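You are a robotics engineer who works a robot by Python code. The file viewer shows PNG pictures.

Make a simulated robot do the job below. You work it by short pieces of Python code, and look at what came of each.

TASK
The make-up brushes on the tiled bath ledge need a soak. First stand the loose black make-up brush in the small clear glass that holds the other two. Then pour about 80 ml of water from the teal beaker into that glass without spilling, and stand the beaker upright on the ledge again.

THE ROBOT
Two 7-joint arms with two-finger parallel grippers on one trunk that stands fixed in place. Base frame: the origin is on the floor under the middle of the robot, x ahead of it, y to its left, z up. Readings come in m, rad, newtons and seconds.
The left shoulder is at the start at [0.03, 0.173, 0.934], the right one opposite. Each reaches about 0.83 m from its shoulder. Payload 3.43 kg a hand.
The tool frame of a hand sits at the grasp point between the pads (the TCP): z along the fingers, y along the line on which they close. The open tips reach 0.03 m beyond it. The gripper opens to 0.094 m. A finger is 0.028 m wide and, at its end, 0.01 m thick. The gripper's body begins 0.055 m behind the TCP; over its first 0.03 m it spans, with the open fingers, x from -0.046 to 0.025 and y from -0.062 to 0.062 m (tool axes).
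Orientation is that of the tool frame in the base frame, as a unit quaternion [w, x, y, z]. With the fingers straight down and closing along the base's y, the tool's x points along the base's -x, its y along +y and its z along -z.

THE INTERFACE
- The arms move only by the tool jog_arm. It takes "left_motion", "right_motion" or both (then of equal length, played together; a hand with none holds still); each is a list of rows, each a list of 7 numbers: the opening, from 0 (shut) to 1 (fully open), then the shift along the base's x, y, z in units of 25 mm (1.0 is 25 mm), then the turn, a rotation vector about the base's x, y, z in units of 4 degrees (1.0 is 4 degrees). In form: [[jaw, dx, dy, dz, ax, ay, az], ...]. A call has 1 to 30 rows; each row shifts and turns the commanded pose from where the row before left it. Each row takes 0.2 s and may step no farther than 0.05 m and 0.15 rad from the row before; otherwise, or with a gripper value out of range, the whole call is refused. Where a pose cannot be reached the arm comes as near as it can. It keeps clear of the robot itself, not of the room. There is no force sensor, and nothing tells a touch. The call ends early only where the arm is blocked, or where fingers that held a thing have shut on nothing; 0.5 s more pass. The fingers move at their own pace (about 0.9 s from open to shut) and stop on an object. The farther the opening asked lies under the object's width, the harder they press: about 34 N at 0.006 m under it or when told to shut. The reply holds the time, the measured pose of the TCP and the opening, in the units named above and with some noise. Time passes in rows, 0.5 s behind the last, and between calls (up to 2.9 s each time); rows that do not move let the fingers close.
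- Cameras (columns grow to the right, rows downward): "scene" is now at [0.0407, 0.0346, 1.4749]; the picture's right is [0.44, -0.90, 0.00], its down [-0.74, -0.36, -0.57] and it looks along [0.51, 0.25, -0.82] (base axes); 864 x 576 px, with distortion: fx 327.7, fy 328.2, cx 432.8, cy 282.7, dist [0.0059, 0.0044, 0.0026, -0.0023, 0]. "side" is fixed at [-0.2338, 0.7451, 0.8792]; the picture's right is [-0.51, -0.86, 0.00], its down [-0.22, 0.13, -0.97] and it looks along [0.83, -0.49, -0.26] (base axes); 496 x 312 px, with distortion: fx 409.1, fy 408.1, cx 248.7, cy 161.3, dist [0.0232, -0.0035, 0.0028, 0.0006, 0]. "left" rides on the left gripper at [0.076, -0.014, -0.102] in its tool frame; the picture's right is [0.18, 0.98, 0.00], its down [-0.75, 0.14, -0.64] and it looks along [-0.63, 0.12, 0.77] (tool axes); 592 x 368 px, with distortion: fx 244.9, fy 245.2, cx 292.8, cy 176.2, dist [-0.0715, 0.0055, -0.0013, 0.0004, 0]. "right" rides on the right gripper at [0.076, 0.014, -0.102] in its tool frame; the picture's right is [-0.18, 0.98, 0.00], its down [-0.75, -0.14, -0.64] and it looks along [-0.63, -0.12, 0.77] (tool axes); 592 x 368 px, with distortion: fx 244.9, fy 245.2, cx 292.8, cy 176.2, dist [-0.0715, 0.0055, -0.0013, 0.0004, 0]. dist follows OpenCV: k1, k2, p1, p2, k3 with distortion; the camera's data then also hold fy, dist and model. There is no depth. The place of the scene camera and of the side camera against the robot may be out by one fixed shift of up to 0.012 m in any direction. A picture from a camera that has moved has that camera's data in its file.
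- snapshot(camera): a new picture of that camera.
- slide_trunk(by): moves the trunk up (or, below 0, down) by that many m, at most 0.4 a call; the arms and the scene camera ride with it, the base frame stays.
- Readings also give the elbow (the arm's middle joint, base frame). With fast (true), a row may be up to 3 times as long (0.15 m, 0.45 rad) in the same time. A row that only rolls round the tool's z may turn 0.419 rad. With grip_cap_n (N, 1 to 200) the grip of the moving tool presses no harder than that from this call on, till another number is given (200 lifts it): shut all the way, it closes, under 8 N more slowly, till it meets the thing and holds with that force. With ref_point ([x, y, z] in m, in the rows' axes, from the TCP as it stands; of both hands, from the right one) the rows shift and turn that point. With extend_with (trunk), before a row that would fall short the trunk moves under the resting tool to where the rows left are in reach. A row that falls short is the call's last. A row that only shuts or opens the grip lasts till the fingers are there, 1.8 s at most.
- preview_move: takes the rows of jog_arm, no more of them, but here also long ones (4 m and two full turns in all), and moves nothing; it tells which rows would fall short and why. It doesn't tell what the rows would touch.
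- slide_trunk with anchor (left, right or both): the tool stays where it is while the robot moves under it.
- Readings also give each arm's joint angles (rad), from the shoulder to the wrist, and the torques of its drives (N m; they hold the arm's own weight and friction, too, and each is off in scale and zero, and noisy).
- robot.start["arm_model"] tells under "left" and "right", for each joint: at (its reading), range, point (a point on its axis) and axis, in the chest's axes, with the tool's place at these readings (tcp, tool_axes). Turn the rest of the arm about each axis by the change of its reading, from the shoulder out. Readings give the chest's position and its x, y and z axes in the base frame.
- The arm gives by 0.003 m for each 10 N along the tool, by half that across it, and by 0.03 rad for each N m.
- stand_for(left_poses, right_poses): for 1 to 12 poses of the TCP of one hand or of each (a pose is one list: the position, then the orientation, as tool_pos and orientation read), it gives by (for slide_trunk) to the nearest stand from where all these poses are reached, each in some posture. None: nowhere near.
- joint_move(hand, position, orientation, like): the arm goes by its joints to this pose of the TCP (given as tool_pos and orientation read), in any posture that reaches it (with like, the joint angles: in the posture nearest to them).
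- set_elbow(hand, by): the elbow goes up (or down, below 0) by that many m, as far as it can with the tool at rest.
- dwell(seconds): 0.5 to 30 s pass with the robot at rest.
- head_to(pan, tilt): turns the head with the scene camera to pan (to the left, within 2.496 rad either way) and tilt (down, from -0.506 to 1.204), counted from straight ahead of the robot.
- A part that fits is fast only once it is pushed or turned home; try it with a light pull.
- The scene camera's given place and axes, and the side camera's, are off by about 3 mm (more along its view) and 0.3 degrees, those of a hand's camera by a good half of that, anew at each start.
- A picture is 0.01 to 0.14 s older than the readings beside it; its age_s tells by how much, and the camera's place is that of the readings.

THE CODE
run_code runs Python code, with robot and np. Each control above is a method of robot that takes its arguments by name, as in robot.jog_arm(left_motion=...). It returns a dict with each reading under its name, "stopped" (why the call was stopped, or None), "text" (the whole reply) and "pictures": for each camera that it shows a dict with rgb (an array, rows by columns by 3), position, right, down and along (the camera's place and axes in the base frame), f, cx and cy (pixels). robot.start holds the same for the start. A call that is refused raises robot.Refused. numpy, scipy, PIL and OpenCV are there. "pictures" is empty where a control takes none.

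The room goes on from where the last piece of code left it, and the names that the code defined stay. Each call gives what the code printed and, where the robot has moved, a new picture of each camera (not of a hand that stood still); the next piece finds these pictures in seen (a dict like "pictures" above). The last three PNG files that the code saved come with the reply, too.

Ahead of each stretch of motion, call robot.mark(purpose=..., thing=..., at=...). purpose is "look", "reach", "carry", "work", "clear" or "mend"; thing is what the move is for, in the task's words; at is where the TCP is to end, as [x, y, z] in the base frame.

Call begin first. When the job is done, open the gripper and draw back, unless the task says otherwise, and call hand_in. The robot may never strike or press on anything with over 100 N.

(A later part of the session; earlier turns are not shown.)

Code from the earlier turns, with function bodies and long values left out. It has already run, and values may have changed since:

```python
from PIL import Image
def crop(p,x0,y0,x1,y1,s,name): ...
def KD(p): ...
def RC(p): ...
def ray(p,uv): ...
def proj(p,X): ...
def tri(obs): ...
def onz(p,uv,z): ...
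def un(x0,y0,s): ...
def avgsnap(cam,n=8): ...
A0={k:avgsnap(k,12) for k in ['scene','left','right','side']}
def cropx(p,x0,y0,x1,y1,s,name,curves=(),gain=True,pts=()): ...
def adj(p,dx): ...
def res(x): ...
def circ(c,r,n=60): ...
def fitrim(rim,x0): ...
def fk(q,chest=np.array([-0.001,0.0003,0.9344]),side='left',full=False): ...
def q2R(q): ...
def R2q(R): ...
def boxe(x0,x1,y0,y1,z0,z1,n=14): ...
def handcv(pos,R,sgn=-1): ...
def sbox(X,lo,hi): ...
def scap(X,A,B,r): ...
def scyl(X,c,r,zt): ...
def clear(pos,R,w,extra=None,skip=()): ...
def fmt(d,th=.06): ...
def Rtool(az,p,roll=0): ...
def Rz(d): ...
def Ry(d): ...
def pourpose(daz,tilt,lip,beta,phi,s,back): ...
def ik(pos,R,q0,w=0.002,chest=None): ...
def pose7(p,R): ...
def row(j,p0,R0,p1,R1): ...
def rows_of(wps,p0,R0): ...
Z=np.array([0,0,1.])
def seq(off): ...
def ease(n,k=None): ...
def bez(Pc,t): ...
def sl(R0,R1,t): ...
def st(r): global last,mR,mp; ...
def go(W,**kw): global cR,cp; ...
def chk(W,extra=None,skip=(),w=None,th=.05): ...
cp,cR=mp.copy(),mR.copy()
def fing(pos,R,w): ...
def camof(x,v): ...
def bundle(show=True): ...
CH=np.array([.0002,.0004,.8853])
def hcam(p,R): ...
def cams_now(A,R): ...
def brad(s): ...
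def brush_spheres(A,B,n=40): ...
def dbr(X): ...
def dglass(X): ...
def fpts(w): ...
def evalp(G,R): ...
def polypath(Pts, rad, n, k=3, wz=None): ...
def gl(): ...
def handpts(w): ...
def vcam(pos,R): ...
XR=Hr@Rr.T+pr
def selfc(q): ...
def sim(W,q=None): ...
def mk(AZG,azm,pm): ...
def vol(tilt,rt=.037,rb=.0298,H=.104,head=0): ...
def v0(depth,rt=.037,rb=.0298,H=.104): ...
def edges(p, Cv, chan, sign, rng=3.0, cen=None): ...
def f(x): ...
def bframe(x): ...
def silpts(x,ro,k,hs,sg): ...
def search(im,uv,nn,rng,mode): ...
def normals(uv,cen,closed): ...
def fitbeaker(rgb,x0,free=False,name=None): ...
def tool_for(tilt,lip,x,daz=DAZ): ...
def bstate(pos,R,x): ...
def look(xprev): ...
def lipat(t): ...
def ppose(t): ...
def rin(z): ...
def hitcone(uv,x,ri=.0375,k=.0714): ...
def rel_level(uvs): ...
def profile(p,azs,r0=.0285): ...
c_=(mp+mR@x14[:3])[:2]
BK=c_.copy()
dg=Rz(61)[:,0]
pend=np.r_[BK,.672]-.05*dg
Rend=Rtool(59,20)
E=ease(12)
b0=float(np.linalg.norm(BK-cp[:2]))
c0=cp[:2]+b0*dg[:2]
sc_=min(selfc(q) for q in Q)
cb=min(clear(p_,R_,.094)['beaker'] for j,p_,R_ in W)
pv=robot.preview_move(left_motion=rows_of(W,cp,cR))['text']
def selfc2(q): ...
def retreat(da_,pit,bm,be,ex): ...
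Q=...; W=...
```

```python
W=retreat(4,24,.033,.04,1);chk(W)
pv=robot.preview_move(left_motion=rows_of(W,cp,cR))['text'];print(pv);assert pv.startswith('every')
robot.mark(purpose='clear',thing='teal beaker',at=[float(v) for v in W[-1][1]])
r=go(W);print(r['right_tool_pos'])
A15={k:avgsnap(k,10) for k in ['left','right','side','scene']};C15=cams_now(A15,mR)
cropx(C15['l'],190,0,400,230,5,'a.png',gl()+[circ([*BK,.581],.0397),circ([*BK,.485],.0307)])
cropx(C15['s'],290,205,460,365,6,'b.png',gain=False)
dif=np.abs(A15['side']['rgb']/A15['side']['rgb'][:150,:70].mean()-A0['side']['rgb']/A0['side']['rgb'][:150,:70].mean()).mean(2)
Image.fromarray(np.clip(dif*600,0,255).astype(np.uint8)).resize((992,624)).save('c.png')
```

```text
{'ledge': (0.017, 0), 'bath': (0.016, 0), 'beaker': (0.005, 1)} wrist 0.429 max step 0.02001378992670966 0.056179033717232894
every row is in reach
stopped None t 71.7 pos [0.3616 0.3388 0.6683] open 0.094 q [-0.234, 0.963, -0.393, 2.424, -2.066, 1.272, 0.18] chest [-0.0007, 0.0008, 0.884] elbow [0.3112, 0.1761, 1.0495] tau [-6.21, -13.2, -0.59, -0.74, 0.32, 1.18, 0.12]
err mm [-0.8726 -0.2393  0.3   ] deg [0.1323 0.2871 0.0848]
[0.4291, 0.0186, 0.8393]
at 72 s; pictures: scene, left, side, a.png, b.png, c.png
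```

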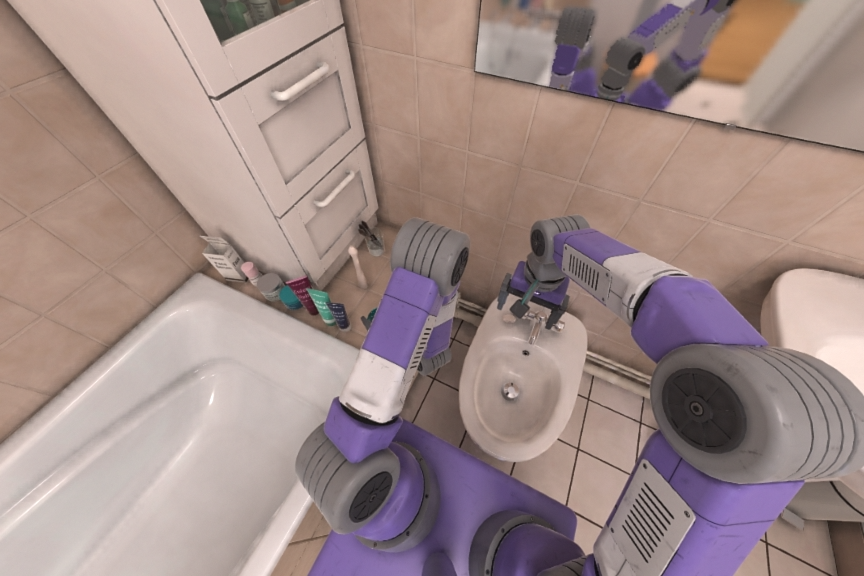

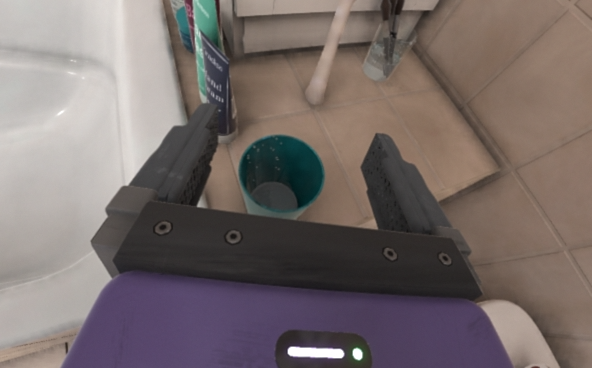

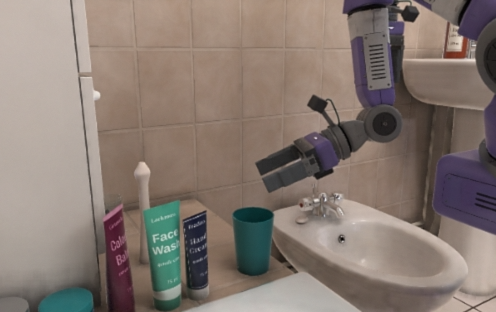

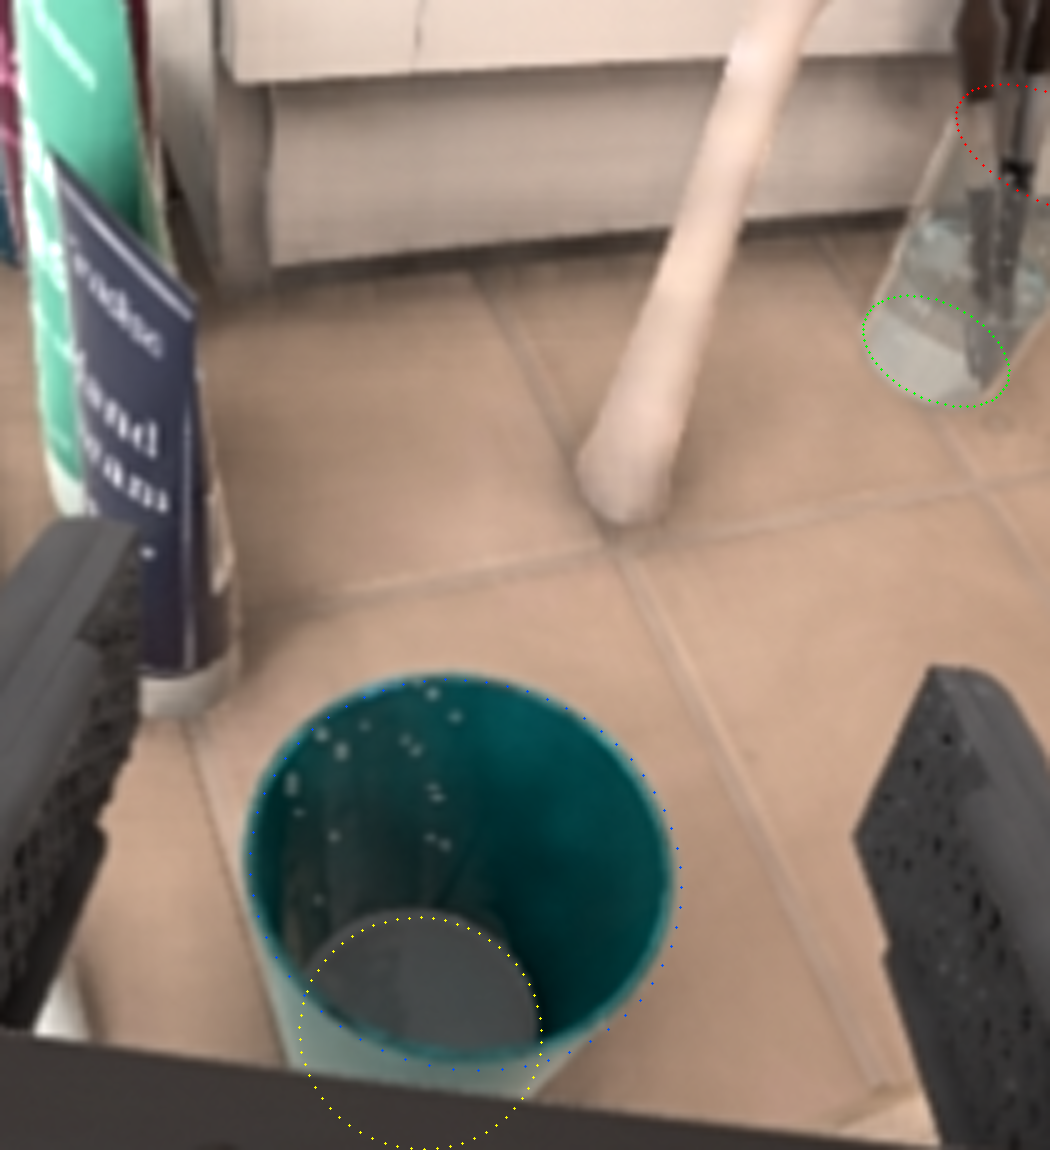

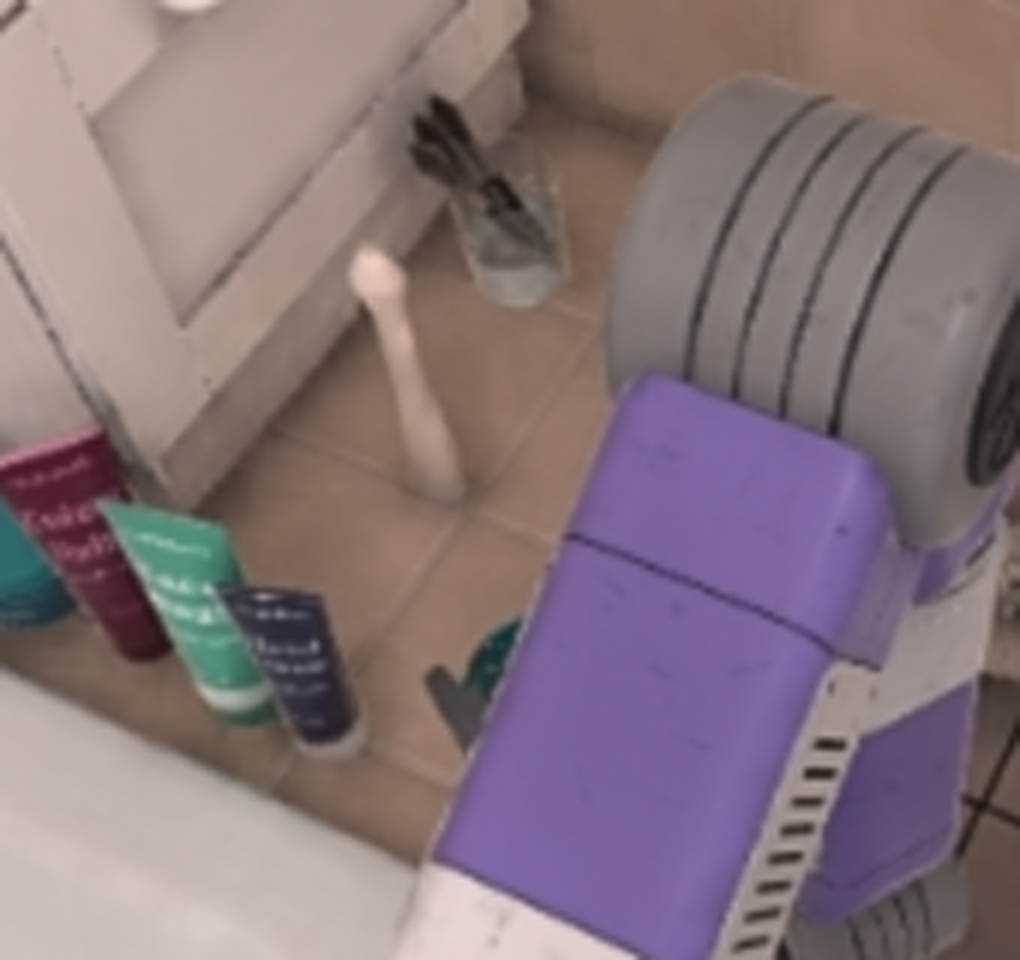

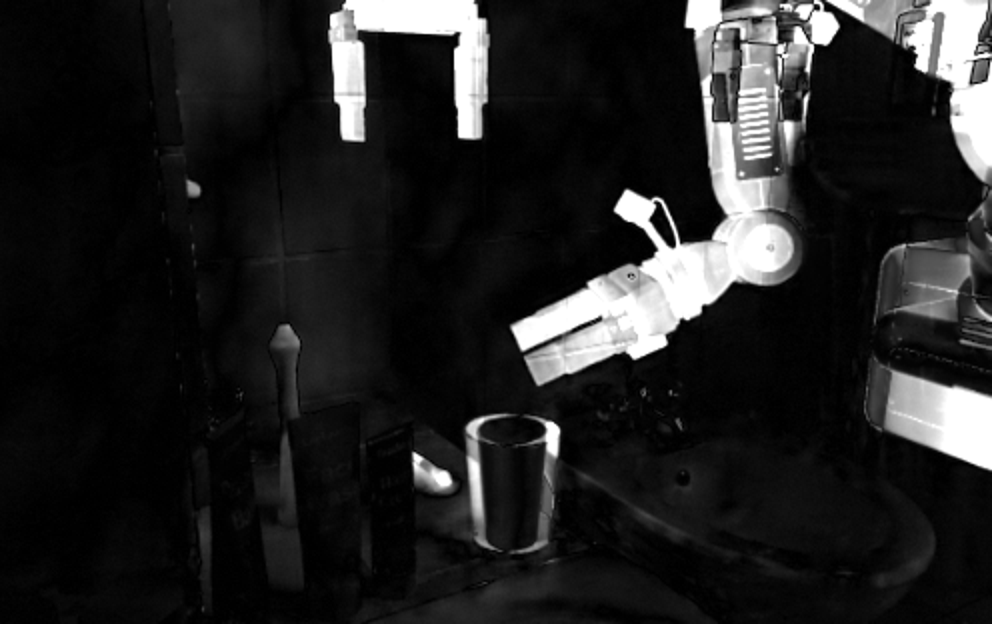

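Request:
hand_in()

```text
Handed in.
```

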